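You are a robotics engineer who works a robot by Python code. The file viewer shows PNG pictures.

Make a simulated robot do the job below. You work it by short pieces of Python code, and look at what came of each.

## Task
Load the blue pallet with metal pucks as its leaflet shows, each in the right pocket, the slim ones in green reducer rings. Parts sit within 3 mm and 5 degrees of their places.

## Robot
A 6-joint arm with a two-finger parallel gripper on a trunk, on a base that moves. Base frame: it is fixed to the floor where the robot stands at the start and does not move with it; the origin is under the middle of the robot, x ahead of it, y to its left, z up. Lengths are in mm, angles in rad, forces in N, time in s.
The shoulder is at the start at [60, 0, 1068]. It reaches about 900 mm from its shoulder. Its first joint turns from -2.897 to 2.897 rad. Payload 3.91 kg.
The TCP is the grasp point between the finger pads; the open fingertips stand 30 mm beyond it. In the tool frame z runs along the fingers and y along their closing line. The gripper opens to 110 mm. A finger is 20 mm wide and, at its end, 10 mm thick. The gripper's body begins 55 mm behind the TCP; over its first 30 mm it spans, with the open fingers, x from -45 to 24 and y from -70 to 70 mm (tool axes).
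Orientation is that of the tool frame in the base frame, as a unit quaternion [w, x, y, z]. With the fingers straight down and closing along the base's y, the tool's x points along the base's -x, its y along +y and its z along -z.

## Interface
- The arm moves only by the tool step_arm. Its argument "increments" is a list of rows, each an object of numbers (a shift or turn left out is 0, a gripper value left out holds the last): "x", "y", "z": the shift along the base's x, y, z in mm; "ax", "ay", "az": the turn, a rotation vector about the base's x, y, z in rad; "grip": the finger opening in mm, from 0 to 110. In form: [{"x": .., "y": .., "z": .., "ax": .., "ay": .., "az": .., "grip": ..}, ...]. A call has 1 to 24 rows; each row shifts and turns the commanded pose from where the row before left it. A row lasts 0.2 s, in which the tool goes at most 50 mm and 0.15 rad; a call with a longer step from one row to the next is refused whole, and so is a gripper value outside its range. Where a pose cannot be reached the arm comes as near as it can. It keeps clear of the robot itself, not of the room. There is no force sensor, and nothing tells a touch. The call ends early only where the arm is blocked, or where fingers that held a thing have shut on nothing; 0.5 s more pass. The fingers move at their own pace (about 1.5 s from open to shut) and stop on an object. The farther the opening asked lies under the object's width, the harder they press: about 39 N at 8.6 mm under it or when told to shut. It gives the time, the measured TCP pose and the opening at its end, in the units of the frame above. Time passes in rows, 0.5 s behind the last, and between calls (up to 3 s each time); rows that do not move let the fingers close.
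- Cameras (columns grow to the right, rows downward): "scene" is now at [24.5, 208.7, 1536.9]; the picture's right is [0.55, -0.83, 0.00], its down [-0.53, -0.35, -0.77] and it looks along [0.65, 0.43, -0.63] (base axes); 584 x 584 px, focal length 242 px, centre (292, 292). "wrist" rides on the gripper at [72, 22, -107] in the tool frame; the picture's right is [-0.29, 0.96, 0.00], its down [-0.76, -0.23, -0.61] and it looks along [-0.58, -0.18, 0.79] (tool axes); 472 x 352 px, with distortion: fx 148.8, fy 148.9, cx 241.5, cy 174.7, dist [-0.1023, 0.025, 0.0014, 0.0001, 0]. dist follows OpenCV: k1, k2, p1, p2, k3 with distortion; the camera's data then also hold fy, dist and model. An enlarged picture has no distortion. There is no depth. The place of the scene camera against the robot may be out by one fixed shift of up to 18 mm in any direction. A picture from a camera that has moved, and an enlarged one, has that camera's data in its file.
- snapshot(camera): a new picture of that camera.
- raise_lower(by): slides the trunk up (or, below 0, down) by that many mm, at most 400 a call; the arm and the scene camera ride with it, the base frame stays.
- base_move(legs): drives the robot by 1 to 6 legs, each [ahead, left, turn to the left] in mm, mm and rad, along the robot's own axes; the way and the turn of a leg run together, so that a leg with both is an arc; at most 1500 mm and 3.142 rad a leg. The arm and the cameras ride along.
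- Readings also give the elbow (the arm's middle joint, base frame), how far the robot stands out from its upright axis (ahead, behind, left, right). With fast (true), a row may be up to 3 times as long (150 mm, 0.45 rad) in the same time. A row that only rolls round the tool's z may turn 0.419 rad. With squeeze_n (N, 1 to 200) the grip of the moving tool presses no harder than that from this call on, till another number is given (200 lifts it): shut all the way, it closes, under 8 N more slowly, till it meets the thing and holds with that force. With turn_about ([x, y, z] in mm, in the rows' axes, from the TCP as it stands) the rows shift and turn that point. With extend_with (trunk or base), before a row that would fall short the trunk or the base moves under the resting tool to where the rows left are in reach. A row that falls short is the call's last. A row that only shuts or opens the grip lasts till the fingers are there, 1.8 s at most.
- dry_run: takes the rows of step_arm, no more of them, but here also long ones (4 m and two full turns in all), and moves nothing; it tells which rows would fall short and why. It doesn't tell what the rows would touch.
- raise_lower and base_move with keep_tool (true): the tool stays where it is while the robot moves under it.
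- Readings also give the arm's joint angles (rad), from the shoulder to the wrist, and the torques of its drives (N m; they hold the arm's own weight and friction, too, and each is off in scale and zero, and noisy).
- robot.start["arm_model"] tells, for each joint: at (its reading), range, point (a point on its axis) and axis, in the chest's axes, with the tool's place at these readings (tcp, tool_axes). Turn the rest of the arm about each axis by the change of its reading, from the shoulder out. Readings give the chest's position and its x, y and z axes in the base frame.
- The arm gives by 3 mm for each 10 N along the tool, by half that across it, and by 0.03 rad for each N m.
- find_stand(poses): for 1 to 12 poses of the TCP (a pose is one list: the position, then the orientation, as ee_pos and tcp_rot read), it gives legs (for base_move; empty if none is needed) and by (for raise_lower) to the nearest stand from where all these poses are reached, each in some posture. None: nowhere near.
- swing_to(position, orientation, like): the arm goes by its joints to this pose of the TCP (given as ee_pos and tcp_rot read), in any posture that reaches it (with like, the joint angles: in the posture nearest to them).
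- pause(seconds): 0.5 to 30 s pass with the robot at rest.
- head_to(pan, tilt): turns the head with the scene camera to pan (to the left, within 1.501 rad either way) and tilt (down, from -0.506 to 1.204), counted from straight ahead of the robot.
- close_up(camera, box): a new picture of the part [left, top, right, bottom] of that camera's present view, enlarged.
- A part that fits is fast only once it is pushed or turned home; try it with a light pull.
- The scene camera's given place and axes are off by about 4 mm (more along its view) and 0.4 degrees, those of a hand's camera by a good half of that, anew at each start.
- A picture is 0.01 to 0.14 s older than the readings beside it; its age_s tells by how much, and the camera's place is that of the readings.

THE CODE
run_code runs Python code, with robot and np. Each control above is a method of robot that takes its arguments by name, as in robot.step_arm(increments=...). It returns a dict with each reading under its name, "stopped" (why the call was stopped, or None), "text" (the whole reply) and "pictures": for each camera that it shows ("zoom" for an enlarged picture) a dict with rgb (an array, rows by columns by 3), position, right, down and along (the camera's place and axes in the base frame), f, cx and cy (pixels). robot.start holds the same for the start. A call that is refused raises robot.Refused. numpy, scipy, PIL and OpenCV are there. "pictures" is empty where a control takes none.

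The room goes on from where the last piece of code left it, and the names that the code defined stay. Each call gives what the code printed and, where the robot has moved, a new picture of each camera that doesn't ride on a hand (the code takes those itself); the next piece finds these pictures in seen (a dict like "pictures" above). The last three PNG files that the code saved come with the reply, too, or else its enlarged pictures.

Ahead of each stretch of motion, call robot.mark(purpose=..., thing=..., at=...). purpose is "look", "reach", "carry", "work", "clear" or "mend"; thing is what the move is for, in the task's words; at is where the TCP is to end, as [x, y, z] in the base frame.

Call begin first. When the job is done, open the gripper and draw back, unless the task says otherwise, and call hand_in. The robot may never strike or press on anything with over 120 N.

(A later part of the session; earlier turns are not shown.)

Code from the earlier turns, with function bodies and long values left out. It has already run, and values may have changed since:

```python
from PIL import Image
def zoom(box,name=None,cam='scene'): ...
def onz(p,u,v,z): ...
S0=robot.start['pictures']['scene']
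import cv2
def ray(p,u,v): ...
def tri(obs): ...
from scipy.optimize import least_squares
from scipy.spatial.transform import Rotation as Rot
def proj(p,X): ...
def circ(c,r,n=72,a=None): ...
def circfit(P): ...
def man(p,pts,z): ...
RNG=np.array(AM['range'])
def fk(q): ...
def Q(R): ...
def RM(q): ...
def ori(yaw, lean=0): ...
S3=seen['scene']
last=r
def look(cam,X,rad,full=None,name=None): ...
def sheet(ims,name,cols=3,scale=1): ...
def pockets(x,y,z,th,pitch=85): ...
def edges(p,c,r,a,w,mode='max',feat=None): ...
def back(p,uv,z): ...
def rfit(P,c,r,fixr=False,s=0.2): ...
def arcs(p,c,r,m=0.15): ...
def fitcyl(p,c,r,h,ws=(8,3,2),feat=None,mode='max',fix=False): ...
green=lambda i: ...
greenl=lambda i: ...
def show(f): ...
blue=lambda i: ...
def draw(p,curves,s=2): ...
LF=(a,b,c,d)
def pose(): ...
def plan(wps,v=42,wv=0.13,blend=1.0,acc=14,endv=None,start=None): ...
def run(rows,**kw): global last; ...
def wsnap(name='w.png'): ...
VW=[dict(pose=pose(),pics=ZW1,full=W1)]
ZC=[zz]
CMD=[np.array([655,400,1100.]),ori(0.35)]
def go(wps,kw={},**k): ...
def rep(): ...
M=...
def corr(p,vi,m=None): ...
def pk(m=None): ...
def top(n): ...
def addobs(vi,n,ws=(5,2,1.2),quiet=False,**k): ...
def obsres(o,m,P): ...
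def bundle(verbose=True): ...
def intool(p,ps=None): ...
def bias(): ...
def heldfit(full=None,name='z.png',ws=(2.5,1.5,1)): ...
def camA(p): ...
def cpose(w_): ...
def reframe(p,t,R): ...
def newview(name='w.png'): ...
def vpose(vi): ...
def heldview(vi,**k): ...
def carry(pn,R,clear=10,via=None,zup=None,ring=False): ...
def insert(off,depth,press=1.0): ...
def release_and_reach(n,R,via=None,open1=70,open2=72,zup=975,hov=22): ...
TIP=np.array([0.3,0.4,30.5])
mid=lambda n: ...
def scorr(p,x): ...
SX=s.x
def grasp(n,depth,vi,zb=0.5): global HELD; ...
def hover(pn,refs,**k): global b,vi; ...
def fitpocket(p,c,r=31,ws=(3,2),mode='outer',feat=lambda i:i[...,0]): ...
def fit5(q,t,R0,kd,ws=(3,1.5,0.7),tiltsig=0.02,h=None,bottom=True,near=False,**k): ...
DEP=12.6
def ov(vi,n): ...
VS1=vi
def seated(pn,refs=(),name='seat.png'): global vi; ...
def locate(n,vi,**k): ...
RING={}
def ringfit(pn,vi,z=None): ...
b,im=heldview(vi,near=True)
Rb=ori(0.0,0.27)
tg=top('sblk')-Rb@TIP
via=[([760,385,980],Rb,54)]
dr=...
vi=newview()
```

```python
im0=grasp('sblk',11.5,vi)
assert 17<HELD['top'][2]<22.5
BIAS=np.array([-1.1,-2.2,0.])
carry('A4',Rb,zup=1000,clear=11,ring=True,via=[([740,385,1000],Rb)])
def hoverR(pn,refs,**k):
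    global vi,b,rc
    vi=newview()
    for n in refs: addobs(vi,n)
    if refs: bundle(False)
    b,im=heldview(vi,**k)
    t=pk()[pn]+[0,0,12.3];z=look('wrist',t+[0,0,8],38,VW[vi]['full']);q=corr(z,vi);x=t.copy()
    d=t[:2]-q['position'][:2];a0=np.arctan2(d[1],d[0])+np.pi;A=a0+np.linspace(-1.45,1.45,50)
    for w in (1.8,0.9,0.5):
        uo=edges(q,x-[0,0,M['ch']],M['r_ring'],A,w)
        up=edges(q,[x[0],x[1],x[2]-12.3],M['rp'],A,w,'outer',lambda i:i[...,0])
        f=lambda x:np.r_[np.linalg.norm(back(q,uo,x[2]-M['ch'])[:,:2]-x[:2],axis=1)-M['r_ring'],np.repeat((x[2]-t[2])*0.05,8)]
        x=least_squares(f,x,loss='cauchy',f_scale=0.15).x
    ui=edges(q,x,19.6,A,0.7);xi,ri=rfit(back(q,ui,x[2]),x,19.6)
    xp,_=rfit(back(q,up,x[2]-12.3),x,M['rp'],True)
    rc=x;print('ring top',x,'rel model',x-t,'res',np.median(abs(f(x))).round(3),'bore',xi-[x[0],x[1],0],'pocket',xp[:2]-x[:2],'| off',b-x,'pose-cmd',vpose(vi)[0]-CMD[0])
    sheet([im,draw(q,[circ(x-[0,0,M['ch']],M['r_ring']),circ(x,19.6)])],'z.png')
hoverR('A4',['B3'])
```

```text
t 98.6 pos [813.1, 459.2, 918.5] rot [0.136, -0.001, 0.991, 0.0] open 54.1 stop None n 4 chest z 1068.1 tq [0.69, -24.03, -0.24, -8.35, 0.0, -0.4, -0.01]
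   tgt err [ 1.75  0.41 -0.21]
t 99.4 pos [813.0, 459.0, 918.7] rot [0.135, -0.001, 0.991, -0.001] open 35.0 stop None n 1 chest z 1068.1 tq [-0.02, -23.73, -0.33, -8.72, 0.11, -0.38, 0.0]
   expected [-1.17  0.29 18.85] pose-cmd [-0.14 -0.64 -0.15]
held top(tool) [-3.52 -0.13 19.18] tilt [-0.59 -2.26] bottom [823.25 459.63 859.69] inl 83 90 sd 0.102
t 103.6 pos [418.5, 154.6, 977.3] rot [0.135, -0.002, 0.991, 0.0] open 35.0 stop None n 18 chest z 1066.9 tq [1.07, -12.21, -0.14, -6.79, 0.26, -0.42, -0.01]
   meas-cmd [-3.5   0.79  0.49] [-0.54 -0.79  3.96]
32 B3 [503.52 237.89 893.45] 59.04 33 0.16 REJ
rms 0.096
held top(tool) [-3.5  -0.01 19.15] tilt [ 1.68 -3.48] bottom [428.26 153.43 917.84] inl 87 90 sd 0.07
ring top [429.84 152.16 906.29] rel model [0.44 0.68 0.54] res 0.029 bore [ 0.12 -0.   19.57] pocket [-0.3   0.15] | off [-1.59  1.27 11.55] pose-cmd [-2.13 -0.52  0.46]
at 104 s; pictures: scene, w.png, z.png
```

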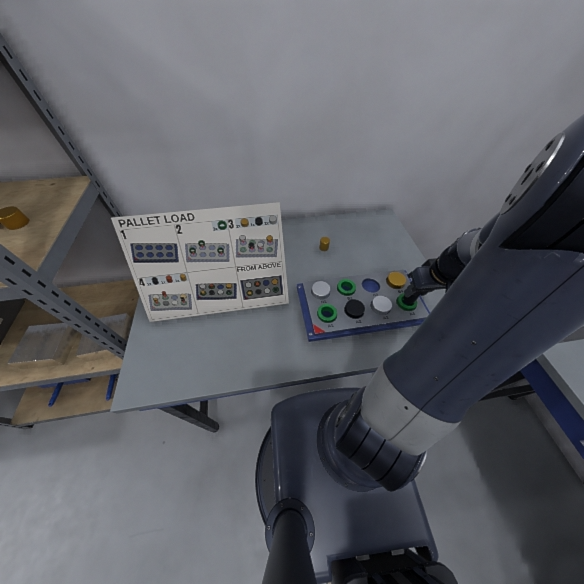

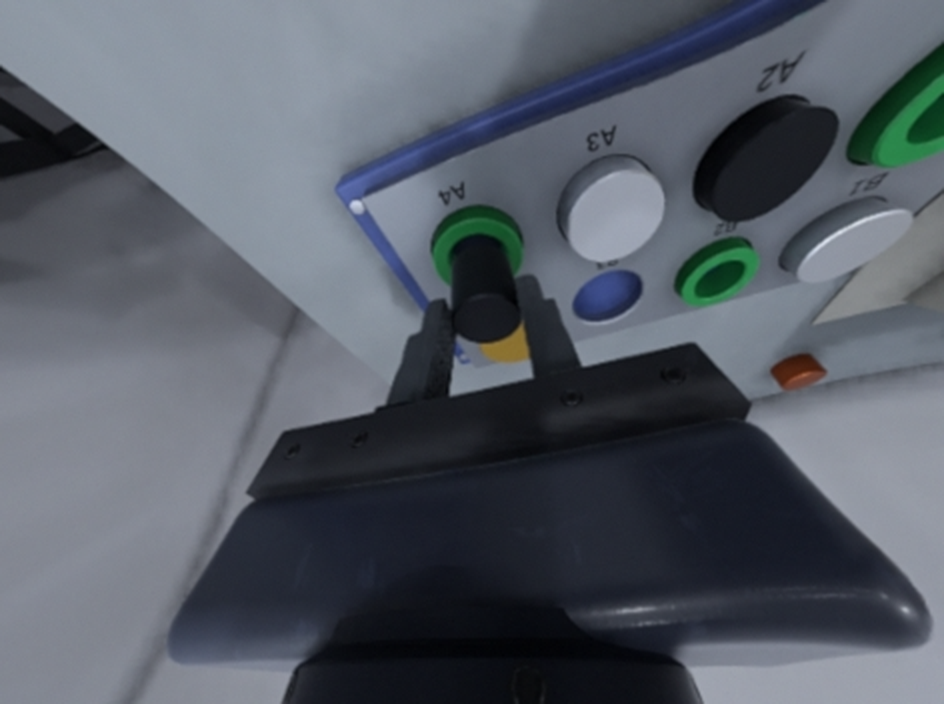

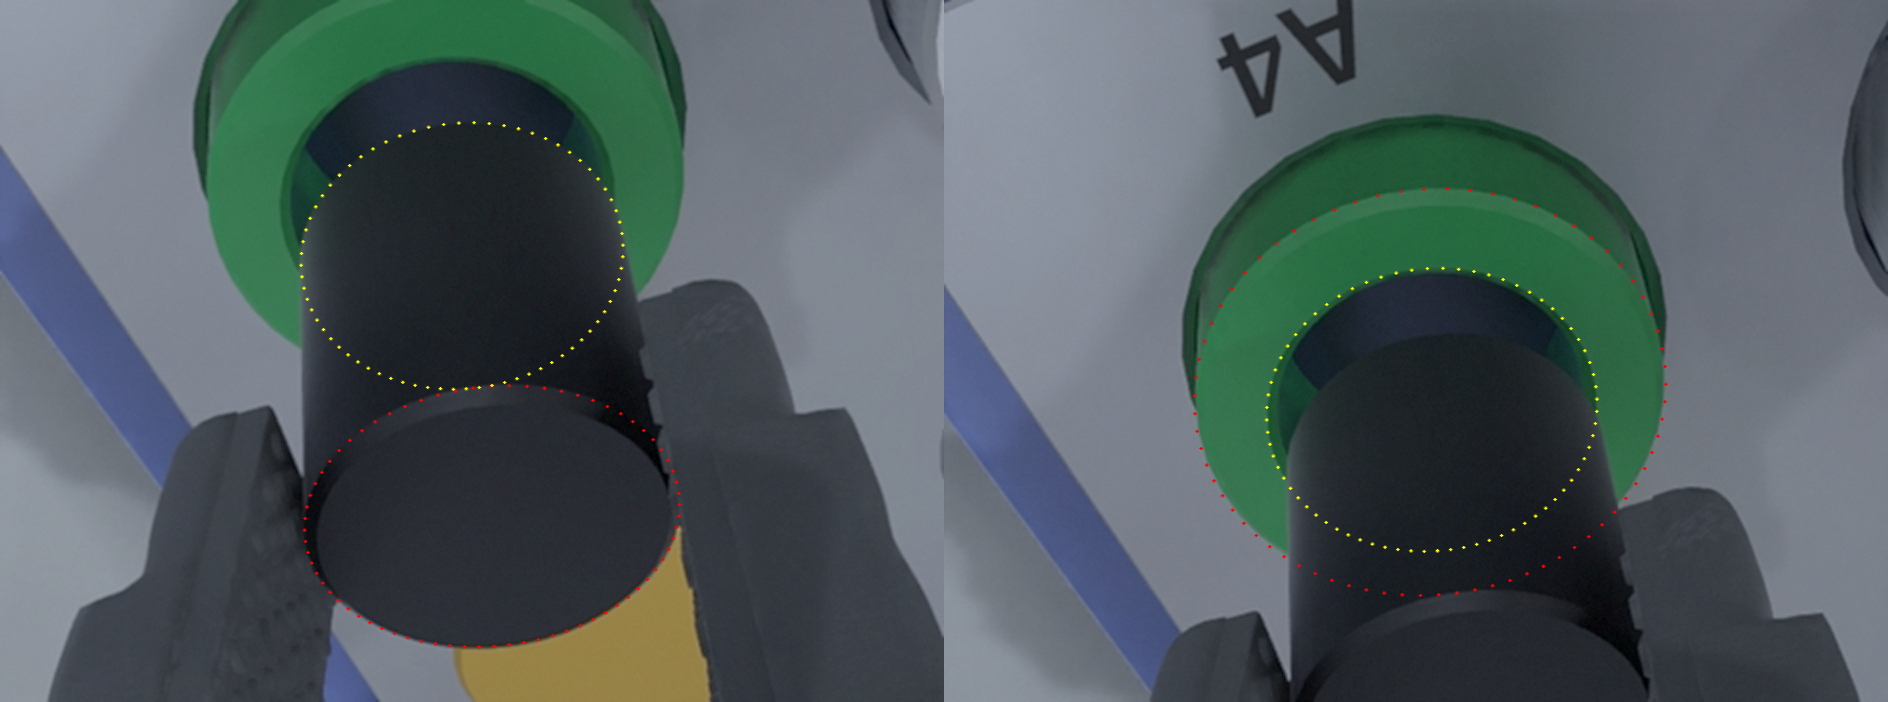

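```python
DEP=13.0
insert(b-rc,25.3,0.6)
assert seated('A4',['B3'])
BIAS=np.array([-1.3,-1.0,-0.3])
Rs=ori(0.1,0.0);tg=top('sbra')-Rs@TIP
dr=robot.dry_run(increments=plan([([CMD[0][0],CMD[0][1],985],CMD[1]),([tg[0],tg[1],1000],Rs),(tg-[0,0,14],Rs)],start=tuple(CMD)))['text'];print(dr)
assert 'every row is in reach' in dr
release_and_reach('sbra',Rs,open1=54,open2=54,zup=985,hov=22)
vi=newview();locate('sbra',vi)
```

```text
t 105.9 pos [420.8, 150.6, 939.9] rot [0.134, -0.001, 0.991, 0.0] open 35.0 stop None n 10 chest z 1066.9 tq [1.43, -13.41, -0.1, -7.04, 0.16, -0.68, 0.03]
   meas-cmd [-2.78 -1.94  0.54] [-0.27  1.2   1.98]
rms 0.096
bottom rel. floor [ 0.9  -0.89 -0.55] slip of far edge 0.3 34 pose-cmd [-1.73 -1.92  0.17]
every row is in reach
t 106.7 pos [421.3, 150.3, 939.6] rot [0.134, -0.001, 0.991, 0.0] open 54.0 stop None n 1 chest z 1066.9 tq [0.99, -12.5, -0.23, -5.01, 0.14, -0.25, -0.06]
t 109.8 pos [720.8, 345.9, 952.2] rot [-0.001, -0.051, 0.999, 0.002] open 54.0 stop None n 14 chest z 1067.3 tq [0.89, -22.38, -0.5, -7.83, 0.04, -0.2, -0.04]
   meas-cmd [-0.4  -2.16 -2.12] [3.89 2.2  2.01]
located sbra [719.76 347.23 902.71] vs [719.56 347.43 901.52] inl 90 90 pose-cmd [-0.9  -2.4  -0.64]
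at 110 s; pictures: scene, seat.png, w.png, z.png
```

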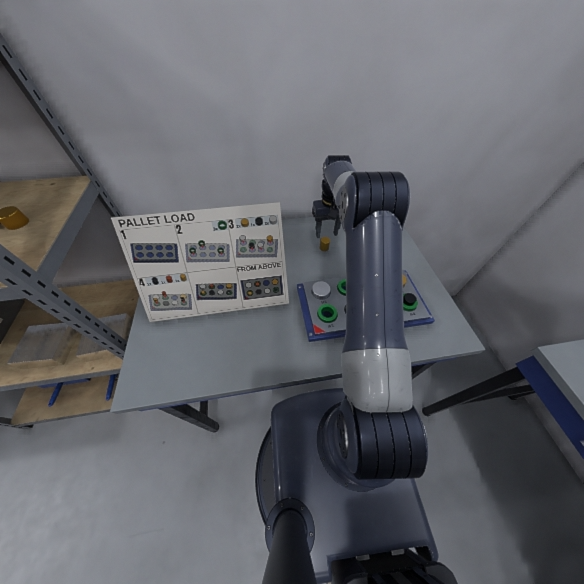

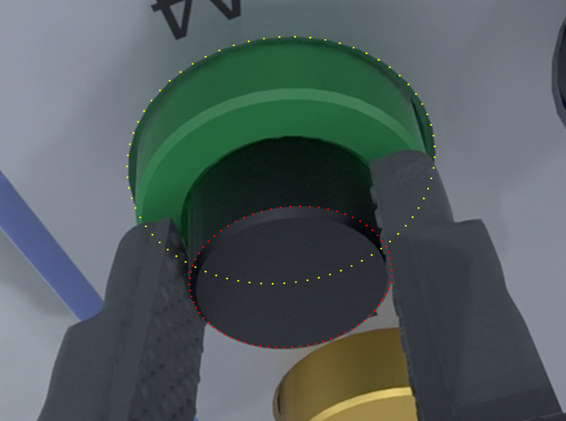

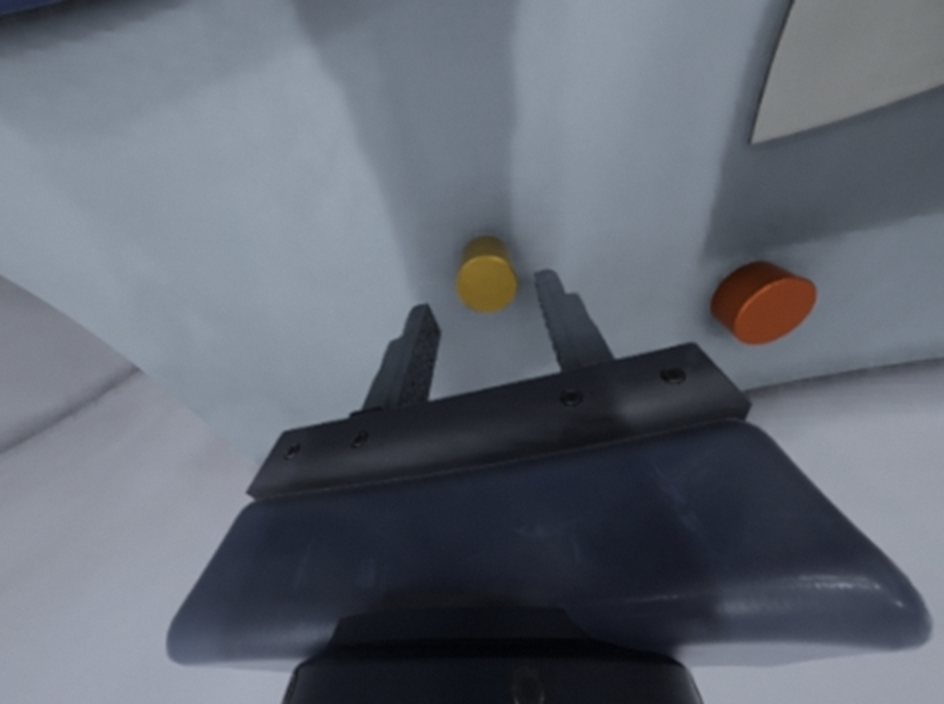

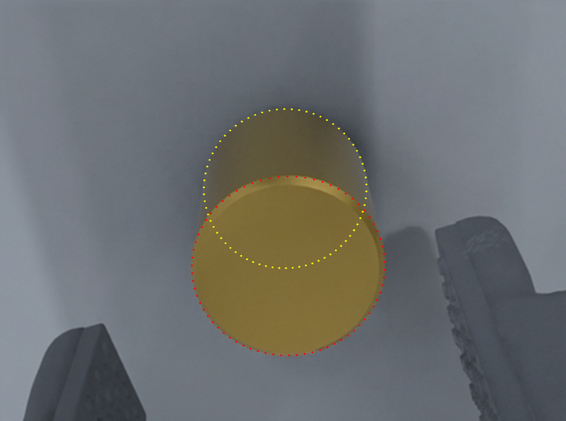

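```python
ARMPIC=[(robot.snapshot(camera='scene')['pictures']['scene'],zoom([295,140,415,260]),dict(last))]
im0=grasp('sbra',12.5,vi)
assert 15.5<HELD['top'][2]<22
BIAS=np.array([-1.5,-1.0,0.])
carry('A1',Rs,zup=1000,clear=11,ring=True)
hoverR('A1',['B3'],near=True)
```

```text
t 111.1 pos [720.4, 348.0, 920.1] rot [-0.001, -0.051, 0.999, 0.003] open 54.0 stop None n 5 chest z 1067.3 tq [1.09, -22.18, -0.57, -7.2, 0.07, -0.2, -0.05]
   tgt err [-0.31  1.46 -0.18]
t 111.9 pos [720.3, 348.4, 920.4] rot [-0.001, -0.051, 0.999, 0.002] open 34.8 stop None n 1 chest z 1067.3 tq [0.55, -22.48, -0.21, -7.42, 0.06, -0.08, 0.06]
   expected [-0.03 -1.39 18.12] pose-cmd [-1.37 -0.58 -0.34]
held top(tool) [ 0.99  0.15 17.11] tilt [-3.13  2.09] bottom [718.99 348.53 860.65] inl 80 90 sd 0.053
t 114.8 pos [416.3, 396.5, 976.6] rot [0.0, -0.051, 0.999, 0.001] open 34.8 stop None n 13 chest z 1067.9 tq [0.64, -9.65, -0.13, -7.09, 0.05, -0.19, 0.07]
   meas-cmd [-1.06 -1.44  0.42] [2.   0.1  2.01]
36 B3 [506.47 239.03 893.67] 59.71 89 0.06 
rms 0.095
held top(tool) [ 1.01  0.06 16.88] tilt [-2.46  2.31] bottom [415.61 395.82 918.31] inl 111 130 sd 0.062
ring top [415.18 398.11 906.18] rel model [0.23 1.05 0.19] res 0.026 bore [-0.01  0.01 19.57] pocket [-0.14 -0.58] | off [ 0.43 -2.29 12.13] pose-cmd [-0.81 -2.    0.9 ]
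at 115 s; pictures: scene, w.png, z.png
```

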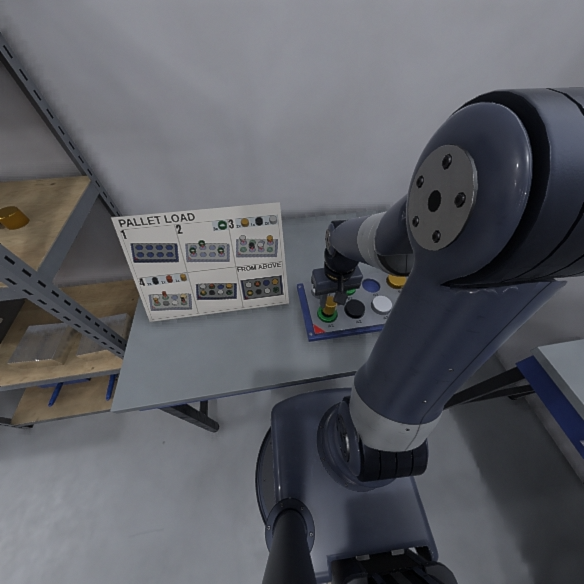

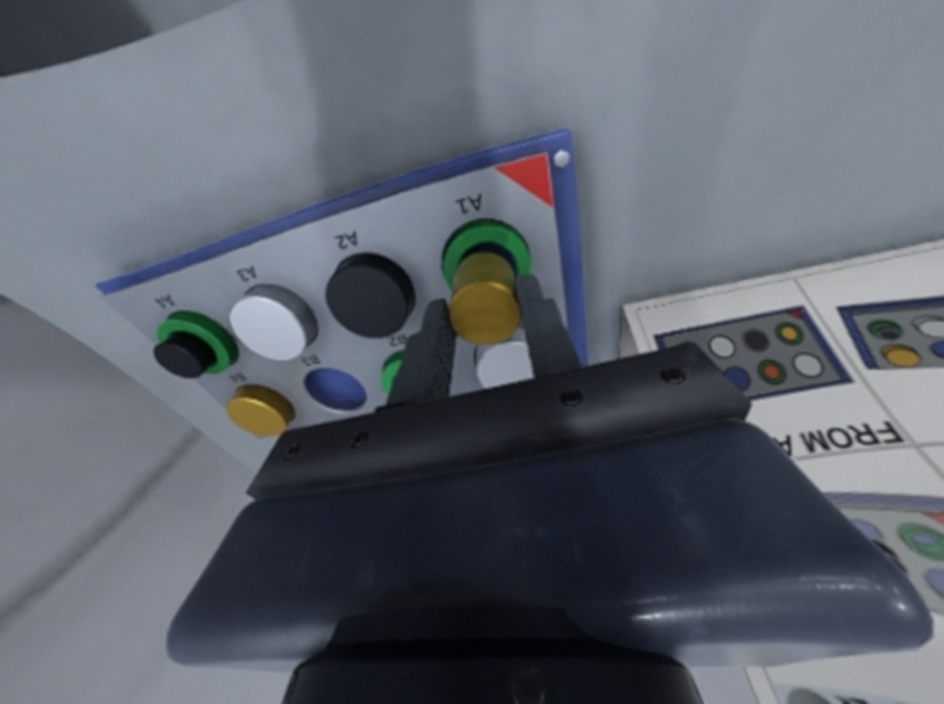

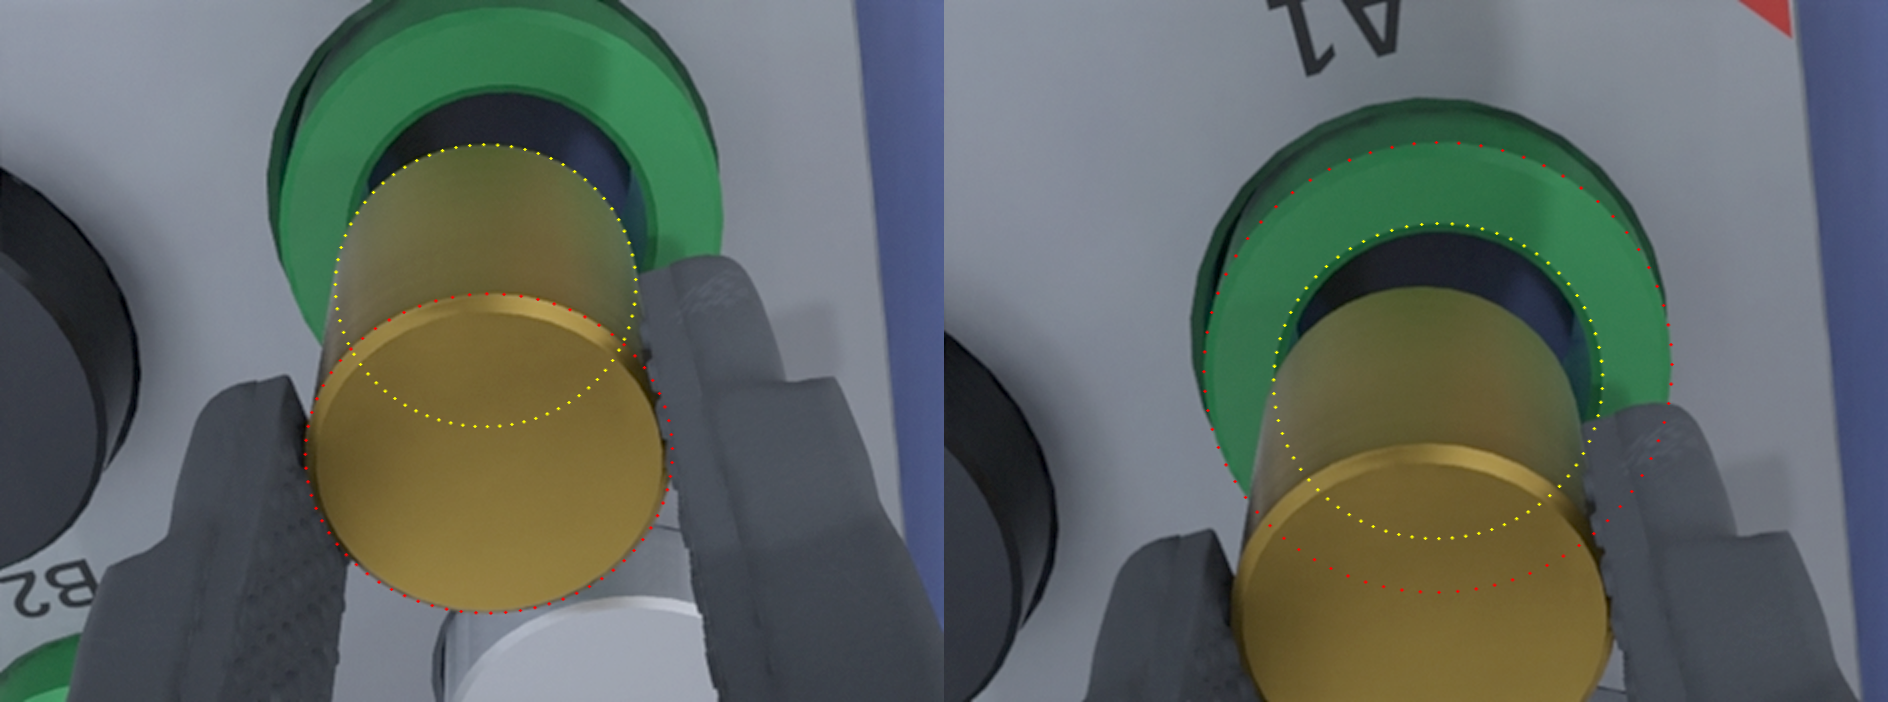

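```python
insert(b-rc+[0,0.3,0],25.3,0.3)
print(seated('A1',['B3']));print(last['text'])
```

```text
t 117.2 pos [415.2, 398.1, 939.1] rot [-0.001, -0.051, 0.999, 0.002] open 34.8 stop None n 10 chest z 1067.9 tq [1.32, -10.25, -0.45, -6.0, 0.01, -0.21, -0.04]
   meas-cmd [-1.73 -1.82  0.65] [3.89 2.2  2.01]
rms 0.095
bottom rel. floor [-0.75  0.56 -0.47] slip of far edge 0.11 34 pose-cmd [-1.7  -2.34  0.54]
True
time: 117.2
ee_pos: [415.2, 398.1, 939.1]
tcp_rot: [-0.001, -0.051, 0.999, 0.002]
opening: 34.8
joint angles: [0.012, 0.408, 0.0, 1.997, 0.005, 0.737, -0.115]
joint torques: [1.32, -10.25, -0.45, -6.0, 0.01, -0.21, -0.04]
elbow: [209.6, 398.8, 1415.4]
joints allow a turn about the tool's z of: [3.142, -2.793]
trunk travel left (down, up): [-508.0, 82.0]
robot x, y, heading: [34.9, 395.5, 0.008]
stands out: [428.0, 296.0, 296.0, 296.0]
chest position: [34.1, 399.0, 1067.9]
chest axes: [[1.0, 0.0043, -0.0004], [-0.0043, 1.0, -0.0004], [0.0004, 0.0004, 1.0]]
head pan, tilt: [-0.101, 0.949]
at 117 s; pictures: scene, seat.png
```

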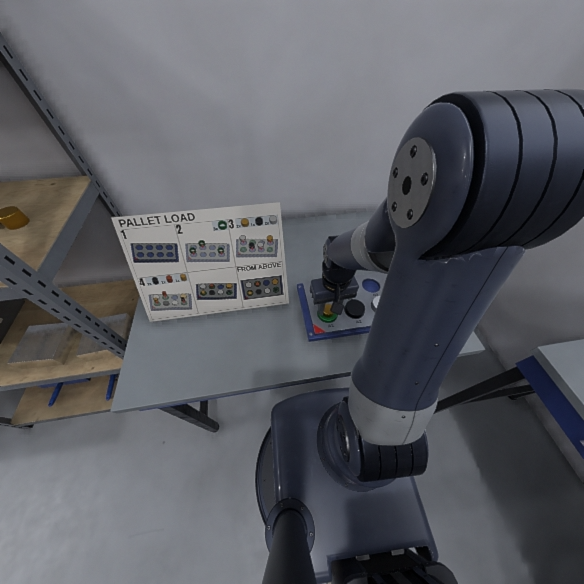

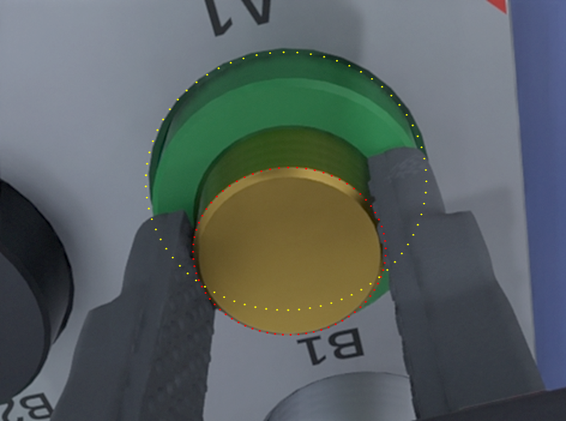

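```python
S4=scorr(seen['scene'],SX);sc=lambda p:scorr(p,SX)
a_,b_,c_,d_=LF
TR=tri([(sc(a_),227,80),(corr(ZC[0],1),513/2,(1064-702)/2)]);print('top right front',TR)
print('top right back',onz(corr(ZC[0],1),475/2,(1078-702)/2,TR[0][2]-1.7))
print('top left',onz(sc(b_),788-584,212,TR[0][2]))
print('bottom right',tri([(sc(c_),286,897-584),(corr(VW[6]['full'],6),281/2,167/2)]))
V=corr(VW[VS1]['full'],VS1);print('table FL',onz(V,821/2,182/2,M['zt']),onz(V,742/2,0,M['zt']),onz(V,650/2,323/2,M['zt']))
V=corr(VW[12]['full'],12);print('edge',onz(V,700/2,0,M['zt']),onz(V,810/2,230/2,M['zt']))
za=zoom([0,160,180,340]);zb=zoom([90,320,250,480]);zd=zoom([240,350,440,550]);ze=zoom([0,290,160,450])
sheet([za,zb,zd,ze],'s.png',2)
sheet([VW[4]['full']['rgb'],VW[5]['full']['rgb'],VW[8]['full']['rgb'],VW[12]['full']['rgb']],'z.png',2,scale=2)
im=np.array(Image.open('z.png'));Image.fromarray((255*(im/255.)**0.5).astype(np.uint8)).save('z.png')
```

```text
top right front (array([ 631.6 ,  510.99, 1125.22]), [0.1, 0.1])
top right back [ 634.31  511.73 1123.52]
top left [ 608.4   929.09 1125.22]
bottom right (array([481.75, 502.89, 867.02]), [0.0, 0.0])
table FL [221.63 957.94 859.68] [227.54 845.84 859.68] [347.99 966.57 859.68]
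edge [251.67 386.76 859.68] [245.92 546.89 859.68]
at 117 s; pictures: s.png, z.png
```

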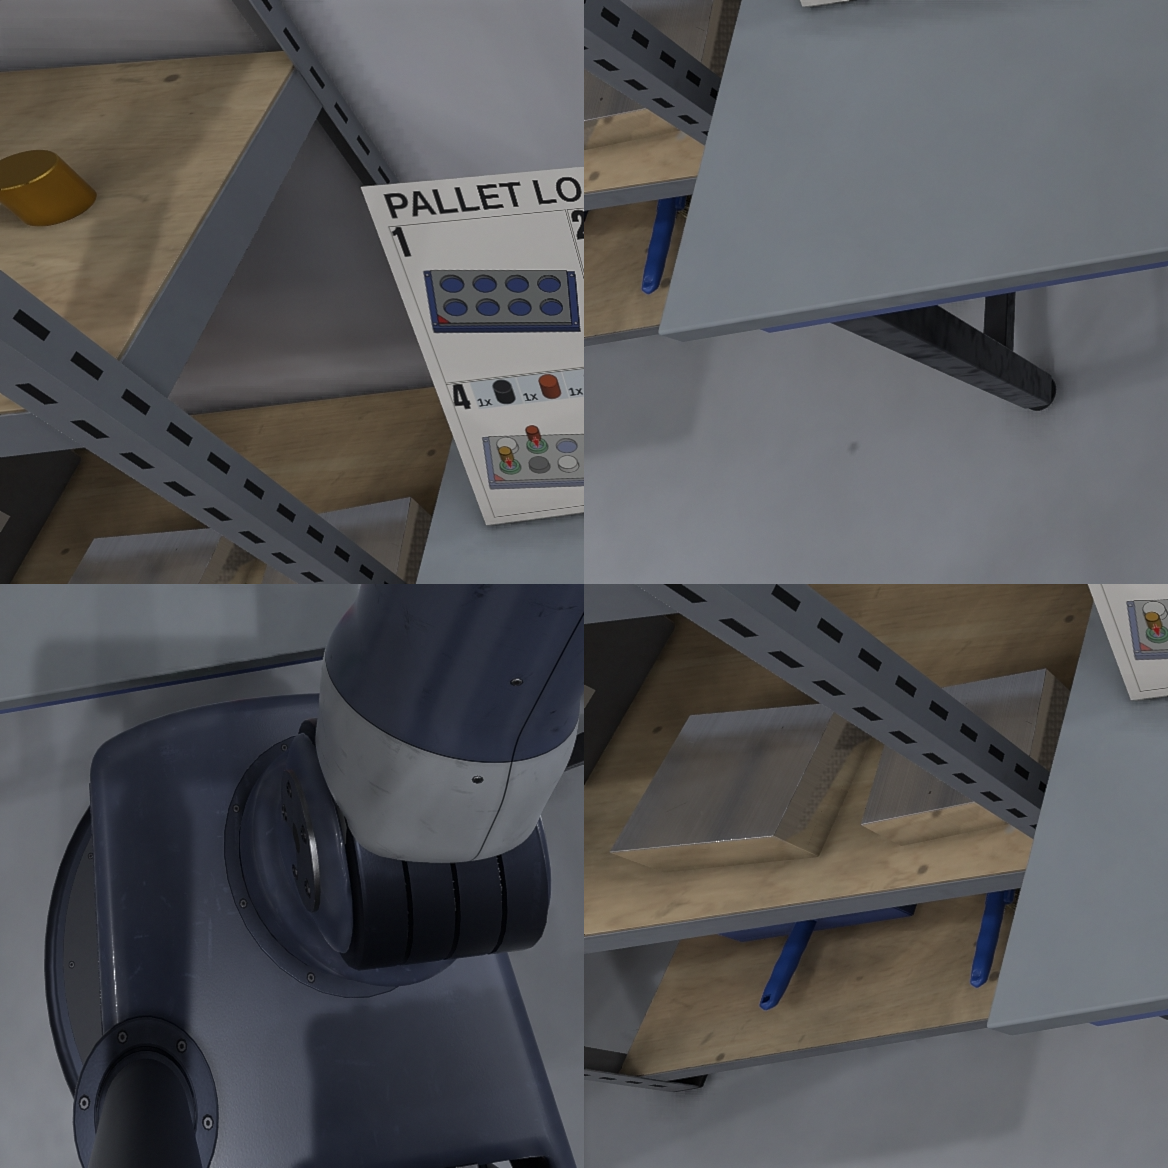

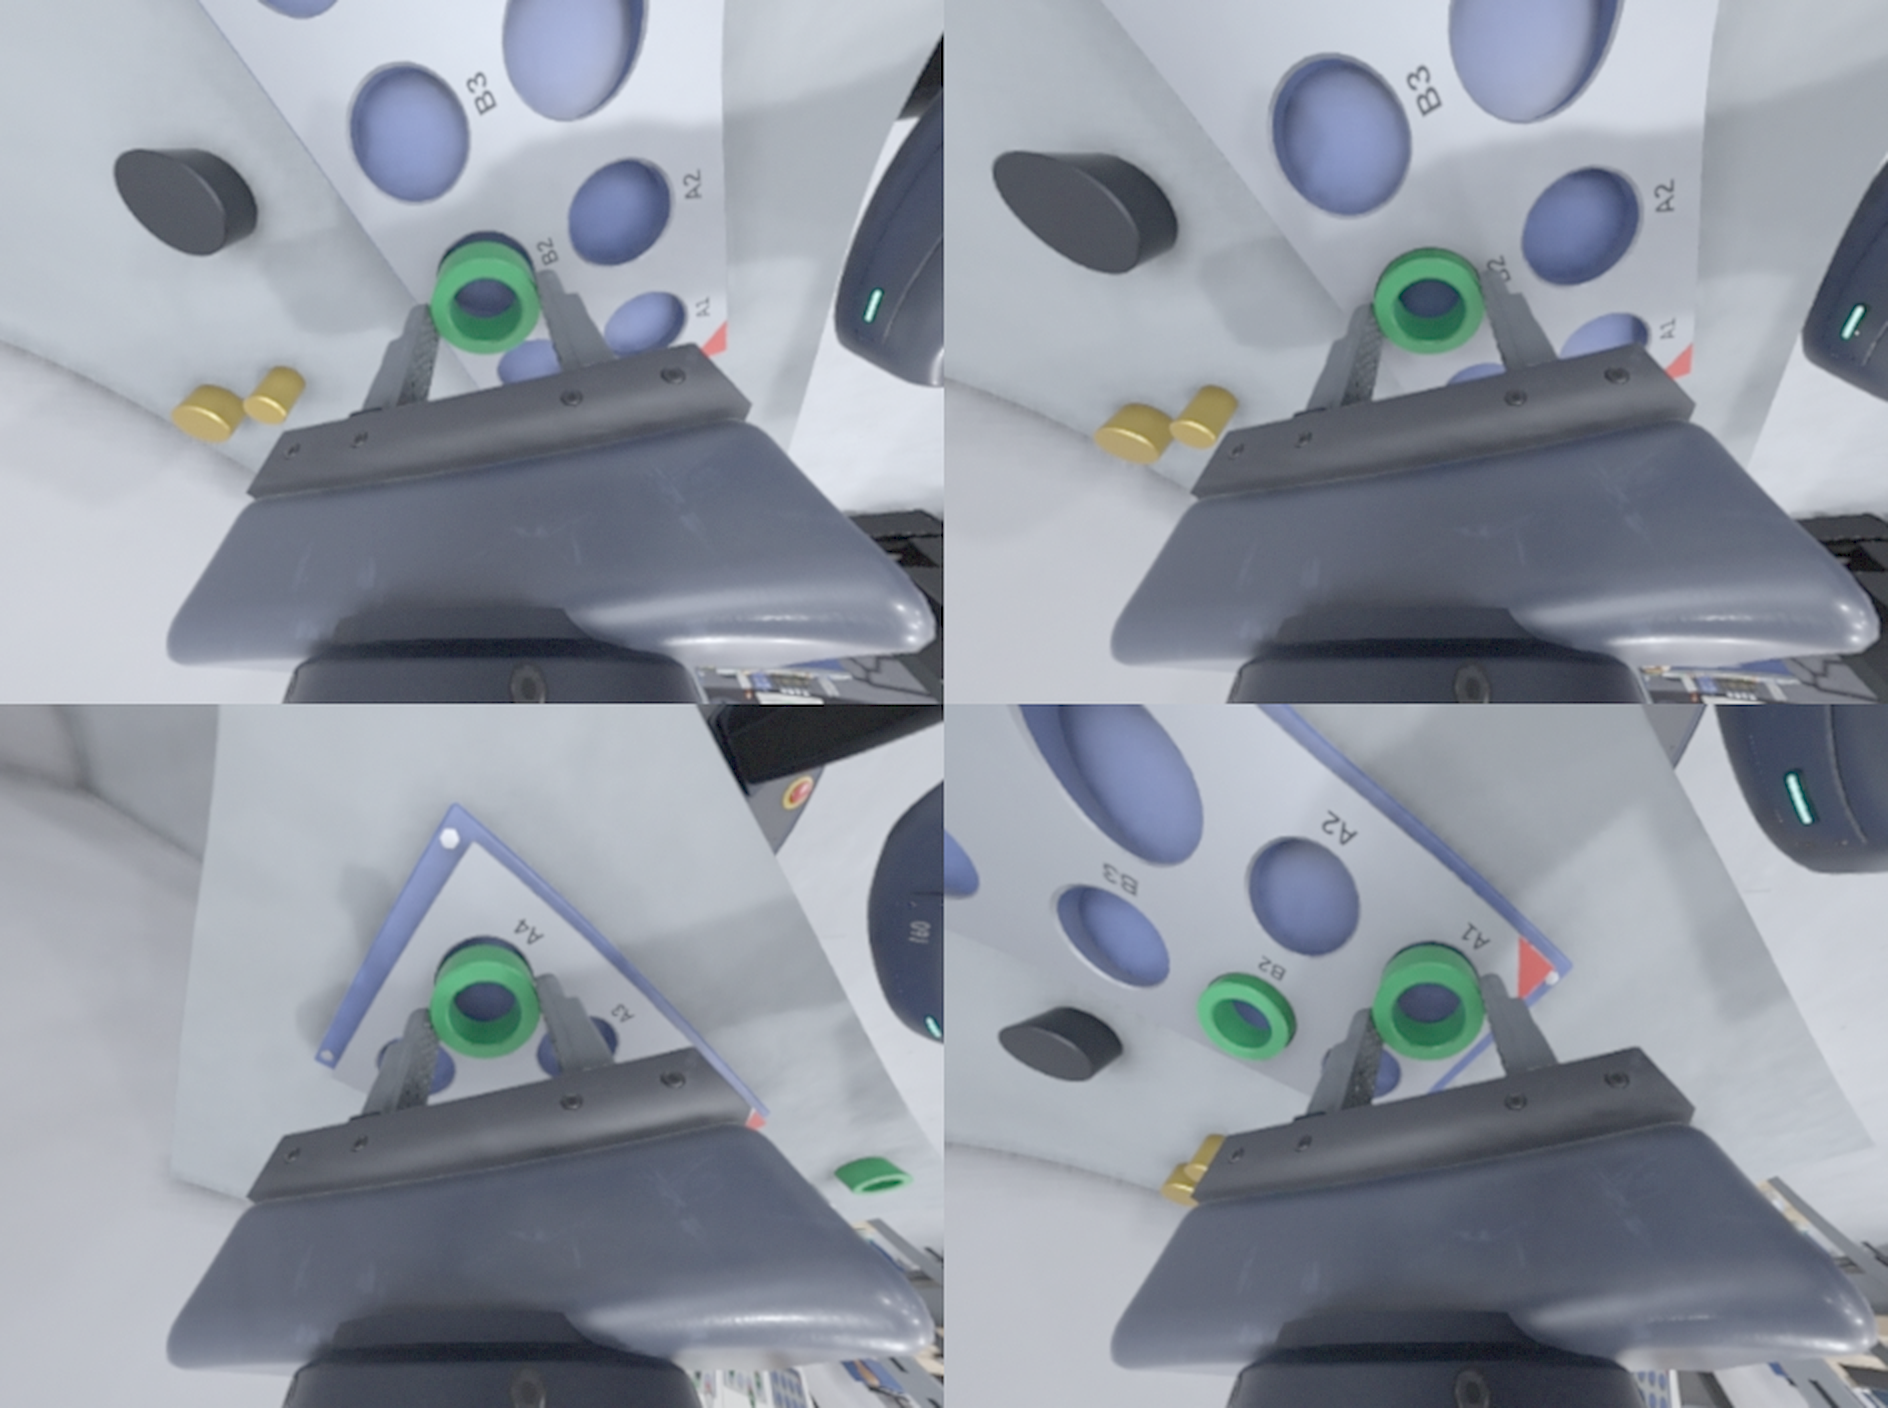

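```python
C=lambda i:corr(VW[i]['full'],i)
print('led',tri([(C(4),874/2,305/2),(C(12),855/2,94/2),(C(5),(1854-944)/2,322/2)]))
def onx(p,u,v,x):
    o,d=ray(p,u,v);return o+d*(x-o[0])/d[0]
for i,pts in{4:[(897,121),(872,180),(850,240),(838,290),(836,330),(850,353),(900,378)],12:[(772,0),(780,60),(795,110),(820,148),(860,165),(920,165)],8:[(943,80),(900,120),(875,170),(868,220),(880,280),(910,320)]}.items():
    print(i)
    for u,v in pts: print('  ',onx(C(i),u/2,v/2,205),onx(C(i),u/2,v/2,175),onz(C(i),u/2,v/2,800))
zz_=sc(zd)
for z in (850,870,890): print(z,man(zz_,[(285,747-584),(236,808-584),(243,903-584),(311,977-584)],z),[onz(zz_,u,v-584,z-8)[:2] for u,v in[(315,694),(250,697),(170,715),(103,742)]])
print('foot',[onz(sc(zb),u-584,v,0) for u,v in[(1056,388),(1040,410)]],'leg',[onz(sc(zb),u-584,v,30) for u,v in[(1050,398),(1030,407),(1050,375)]])
print('shelf',tri([(sc(za),118,358),(scorr(S0,SX),166,243)]),tri([(sc(za),293,68),(scorr(S0,SX),231,210)]))
for z in (100,200,250,300): print(z,man(zz_,[(89,808-584),(55,880-584),(45,960-584),(52,1030-584),(73,1095-584)],z))
```

```text
led (array([211.39, 483.83, 856.99]), [0.2, 0.2, 0.4])
4
   [205.   356.4  813.11] [175.   368.27 785.53] [190.74 362.05 800.  ]
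   [205.   392.2  815.15] [175.   408.06 787.8 ] [188.38 400.99 800.  ]
   [205.   440.06 816.94] [175.   461.28 789.79] [186.28 453.3  800.  ]
   [205.   489.12 822.14] [175.   515.82 795.57] [180.01 511.36 800.  ]
   [205.   531.36 833.23] [175.   562.78 807.9 ] [165.64 572.58 800.  ]
   [205.   547.55 852.11] [175.   580.77 828.88] [137.69 622.09 800.  ]
   [205.   545.06 890.03] [175.   578.01 871.05] [ 62.74 701.3  800.  ]
12
   [205.   426.29 818.77] [175.   442.19 772.55] [192.82 432.75 800.  ]
   [205.   458.27 814.74] [175.   480.42 767.73] [195.59 465.22 800.  ]
   [205.   493.33 814.36] [175.   522.34 767.28] [195.85 502.18 800.  ]
   [205.   524.82 823.09] [175.   559.99 777.72] [189.73 542.72 800.  ]
   [205.   538.96 844.32] [175.   576.89 803.09] [172.75 579.74 800.  ]
   [205.   539.81 870.19] [175.   577.91 834.02] [146.78 613.75 800.  ]
8
   [205.   265.35 862.24] [175.   294.35 827.57] [151.14 317.42 800.  ]
   [205.   283.37 848.23] [175.   315.58 811.06] [166.07 325.17 800.  ]
   [205.   320.07 833.66] [175.   358.78 793.91] [179.6  352.85 800.  ]
   [205.   372.34 822.21] [175.   420.34 780.43] [189.05 397.86 800.  ]
   [205.   453.61 818.77] [175.   516.04 776.38] [191.72 481.26 800.  ]
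   [205.   507.62 833.73] [175.   579.64 794.  ] [179.53 568.76 800.  ]
850 (array([ 98.1 , 386.86]), np.float64(165.7)) [array([219.19, 372.99]), array([222.61, 431.67]), array([214.8 , 504.89]), array([198.81, 565.2 ])]
870 (array([ 97.18, 391.5 ]), np.float64(160.6)) [array([214.63, 377.99]), array([217.94, 434.91]), array([210.37, 505.91]), array([194.87, 564.4 ])]
890 (array([ 96.26, 396.14]), np.float64(155.6)) [array([210.06, 383.  ]), array([213.27, 438.14]), array([205.94, 506.93]), array([190.92, 563.6 ])]
foot [array([284.4 , 910.13,   0.  ]), array([257.81, 931.59,   0.  ])] leg [array([267.97, 910.51,  30.  ]), array([259.35, 938.5 ,  30.  ]), array([298.14, 912.75,  30.  ])]
shelf (array([ 487.58, 1082.98, 1076.99]), [4.9, 4.9]) (array([ 858.78, 1094.54, 1086.24]), [1.1, 1.1])
100 (array([ 31.11, 389.89]), np.float64(632.7))
200 (array([ 33.74, 400.49]), np.float64(587.7))
250 (array([ 35.06, 405.79]), np.float64(565.2))
300 (array([ 36.38, 411.09]), np.float64(542.6))
at 117 s; pictures: none, as the robot has not moved
```

```python
def armpts(rd):
    q=np.array(rd['joint angles']);t,R,p=fk(q);A=np.array(rd['chest axes']).T;o=np.array(rd['chest position'])
    return (A@t+o),p@A.T+o
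t_,p_=armpts(last);print(t_,last['ee_pos'],p_[3],last['elbow'])
def fore(pic,rd,rads=(35,45)):
    t,p=armpts(rd);w=p[5];a=p[4]-w;a/=np.linalg.norm(a);q=sc(pic);cs=[]
    for r in rads:
        pts=[]
        for s in range(0,260,20):
            c=w+a*s;n=np.cross(c-q['position'],a);n/=np.linalg.norm(n);pts+=[c+n*r,c-n*r]
        cs.append(np.array(pts))
    cs.append(np.array([w+a*s for s in (0,100,160,200)]))
    s=2 if pic['f']>300 else 6
    im=draw(q,[],s)
    for k,C_ in enumerate(cs):
        for u,v in proj(q,C_): cv2.circle(im,(int(u*s),int(v*s)),3,[(255,0,0),(255,255,0),(0,255,255)][k],-1)
    return im
i1=fore(ARMPIC[0][1],ARMPIC[0][2])
rd3={'joint angles':[0.063,0.312,0.0,1.456,0.0,1.374,-0.063],'chest axes':[[1.0,0.0044,-0.0005],[-0.0044,1.0,-0.0005],[0.0005,0.0005,1.0]],'chest position':[34.1,399.2,1067.1]}
i2=fore(S3,rd3)[6*80:6*260,6*290:6*470]
i3=fore(zoom([300,180,440,320]),last)
sheet([i2,i3],'z.png',2,scale=0.8)
```

```text
[413.96 396.99 940.1 ] [415.2, 398.1, 939.1] [ 210.43  397.88 1414.09] [209.6, 398.8, 1415.4]
at 117 s; pictures: z.png
```

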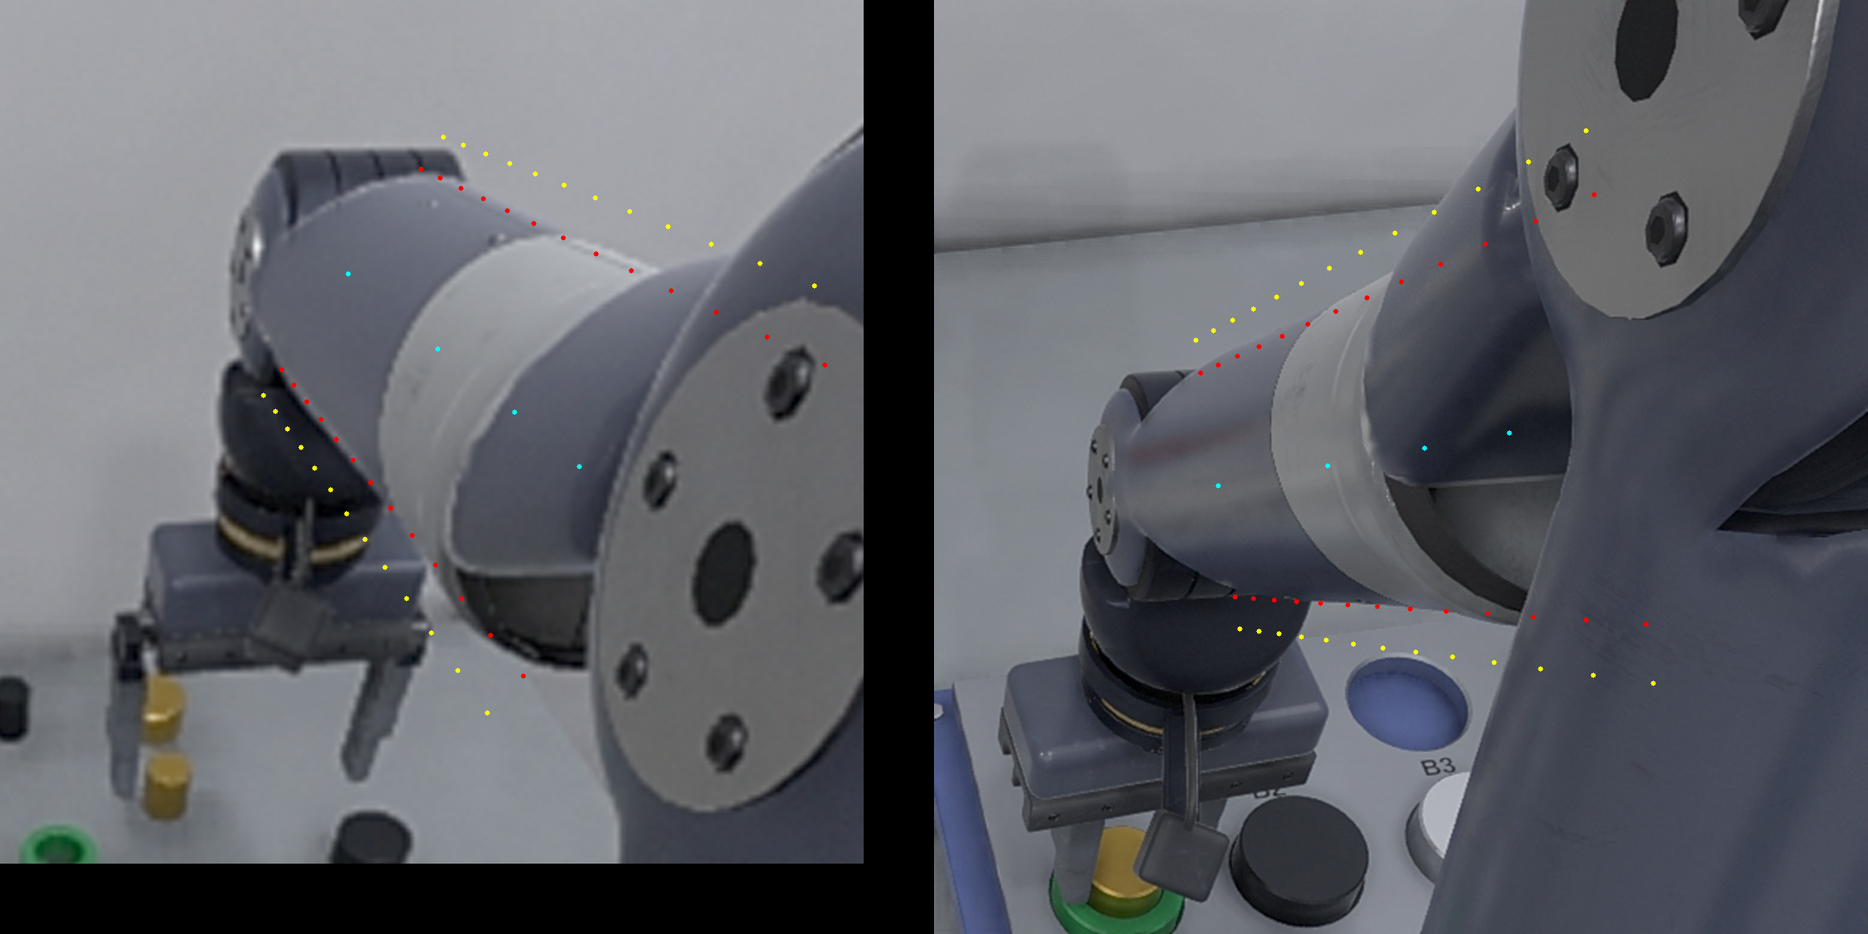

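```python
M['scopx'],M['scopy']=770.5,884.
def ik(t,R,o,A,qi=None):
    tt=A.T@(t-o);RR=A.T@R;ii=[0,1,3,4,5,6]
    def full(x):
        q=np.zeros(7);q[ii]=x;return q
    def f(x):
        a,b,_=fk(full(x));return np.r_[a-tt,300*Rot.from_matrix(b@RR.T).as_rotvec()]
    qi=np.array([-0.4,0.9,0,0.9,0,1.3,0]) if qi is None else qi
    s=least_squares(f,qi[ii],bounds=(RNG[ii,0],RNG[ii,1]));return full(s.x),np.linalg.norm(s.fun)
LA=np.array([481.7,502.9,867]);LB=np.array([633,511,1125.5]);LE=np.array([-24.,419.5,0])
LP=np.array([LA+(LB-LA)*a+LE*b for a in np.linspace(0,1,30) for b in np.linspace(0,1,120)])
def segd(a,b):
    d=b-a;s=np.clip((LP-a)@d/(d@d),0,1);return np.linalg.norm(LP-a-s[:,None]*d,axis=1).min()
def boxd(t,R,lo,hi):
    X=(LP-t)@R;return np.linalg.norm(np.maximum(np.maximum(np.array(lo)-X,X-np.array(hi)),0),axis=1).min()
def clear(t,R,o,A,qi=None,held=False):
    q,e=ik(t,R,o,A,qi);p=fk(q)[2]@A.T+o;a=(p[4]-p[5]);a/=np.linalg.norm(a)
    return q,e,np.array([segd(p[5],p[5]+a*185)-39,segd(p[5]+a*185,p[3])-45,segd(p[3],p[3]+1e-3)-70,segd(p[5],t-R[:,2]*120)-48,boxd(t,R,[-45,-70,-120],[30,70,-55]),boxd(t,R,[-12,-48,-55],[12,48,31]) if not held else boxd(t,R,[-19,-40,-55],[19,40,62]),boxd(t,R,[30,-5,-160],[100,50,-85])])
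for bx,by,hd in[(50,660,.06),(80,635,.06),(100,620,.06),(115,612,.06),(115,612,.25),(130,605,.06),(150,595,.06)]:
    for lean in(0,0.08,0.16):
        R=ori(0.4,lean);t=top('scop')-[0,0,11]-R@TIP
        q,e,c=clear(t,R,np.array([bx,by,1148.]),Rot.from_euler('z',hd).as_matrix());print(bx,by,hd,lean,q,round(e,2),c.round(0))
```

```text
50 660 0.06 0 [-0.26  1.57  0.    0.06 -0.    1.51 -0.08] 0.0 [-28. -22.  97. 111. 135. 189.  64.]
50 660 0.06 0.08 [-0.26  1.44  0.    0.35  0.01  1.28 -0.08] 0.0 [ -8.   6. 127.  93. 127. 184.  56.]
50 660 0.06 0.16 [-0.26  1.36  0.    0.53  0.01  1.1  -0.09] 0.0 [ -2.  27. 149.  76. 119. 180.  50.]
80 635 0.06 0 [-0.31  1.43  0.    0.36 -0.    1.35 -0.03] 0.0 [ -2.  -2. 109. 111. 135. 189.  64.]
80 635 0.06 0.08 [-0.31  1.35  0.    0.54  0.    1.18 -0.03] 0.0 [  6.  18. 133.  93. 127. 184.  56.]
80 635 0.06 0.16 [-0.31  1.29  0.    0.68  0.01  1.02 -0.03] 0.0 [  8.  34. 152.  76. 119. 180.  50.]
100 620 0.06 0 [-0.34  1.37  0.    0.49 -0.    1.28  0.  ] 0.0 [  9.   8. 114. 111. 135. 189.  64.]
100 620 0.06 0.08 [-0.34  1.3   0.    0.64 -0.    1.12  0.  ] 0.0 [ 14.  24. 136.  93. 127. 184.  56.]
100 620 0.06 0.16 [-0.34  1.25  0.    0.76 -0.    0.97  0.  ] 0.0 [ 14.  38. 155.  76. 119. 180.  50.]
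115 612 0.06 0 [-0.36  1.33  0.    0.57 -0.    1.24  0.02] 0.0 [ 17.  16. 119. 111. 135. 189.  64.]
115 612 0.06 0.08 [-0.36  1.27  0.    0.71 -0.    1.09  0.02] 0.0 [ 20.  30. 140.  93. 127. 184.  56.]
115 612 0.06 0.16 [-0.36  1.22  0.    0.83 -0.01  0.94  0.03] 0.0 [ 18.  42. 158.  76. 119. 180.  50.]
115 612 0.25 0 [-0.16  1.32  0.    0.6  -0.    1.23  0.01] 0.0 [ 18.  18. 122. 111. 135. 189.  64.]
115 612 0.25 0.08 [-0.16  1.26  0.    0.73 -0.    1.07  0.01] 0.0 [ 21.  32. 142.  93. 127. 184.  56.]
115 612 0.25 0.16 [-0.16  1.21  0.    0.84 -0.    0.93  0.01] 0.0 [ 19.  44. 160.  76. 119. 180.  50.]
130 605 0.06 0 [-0.38  1.29  0.    0.65 -0.    1.2   0.04] 0.0 [ 24.  23. 124. 111. 135. 189.  64.]
130 605 0.06 0.08 [-0.38  1.24  0.    0.78 -0.    1.05  0.05] 0.0 [ 25.  35. 143.  93. 127. 184.  56.]
130 605 0.06 0.16 [-0.39  1.19  0.    0.89 -0.01  0.91  0.05] 0.0 [ 22.  46. 160.  76. 119. 180.  50.]
150 595 0.06 0 [-0.41  1.25  0.    0.74 -0.    1.15  0.07] 0.0 [ 32.  32. 129. 111. 135. 189.  64.]
150 595 0.06 0.08 [-0.41  1.2   0.    0.86 -0.01  1.01  0.08] 0.0 [ 31.  42. 148.  93. 127. 184.  56.]
150 595 0.06 0.16 [-0.42  1.15  0.    0.96 -0.02  0.87  0.08] 0.0 [ 27.  51. 163.  76. 119. 180.  50.]
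at 117 s; pictures: none, as the robot has not moved
```

```python
def dry(wps):
    p,R=CMD;rows=[]
    for t,R2 in wps:
        d=np.array(t)-p;a=Rot.from_matrix(R2@R.T).as_rotvec();rows.append(dict(zip(['x','y','z','ax','ay','az'],map(float,np.r_[d,a]))));p,R=np.array(t,float),R2
    return robot.dry_run(increments=rows)['text']
Rh=ori(0,-np.pi/2)
print('front',dry([([330,399,855],Rh)]+[([x+30,399,855],Rh) for x in range(270,190,-5)]))
for xt in (190,160):
    print('under',xt,dry([([330,399,855],Rh),([330,399,715],Rh),([xt+30,399,715],Rh)]+[([xt+30,399,z],Rh) for z in range(720,820,5)]))
```

```text
front would fall short: row 12, 13, 14, 15, 16, 17 (row 12: the arm would meet the robot's body; short by 3.0 mm and 0.0 rad; the last pose is in reach with the trunk moved by -100.0 mm; with extend_with the robot looks for a place from which the rows are in reach)
under 190 would fall short: row 21, 22, 23 (row 21: the arm would meet the robot's body; short by 5.0 mm and 0.0 rad; the last pose is in reach with the trunk moved by 50.0 mm; with extend_with the robot looks for a place from which the rows are in reach)
under 160 would fall short: row 21, 22, 23 (row 21: the arm would meet the robot's body; short by 5.0 mm and 0.0 rad; the last pose is in reach with the trunk moved by 50.0 mm; with extend_with the robot looks for a place from which the rows are in reach)
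at 117 s; pictures: scene
```

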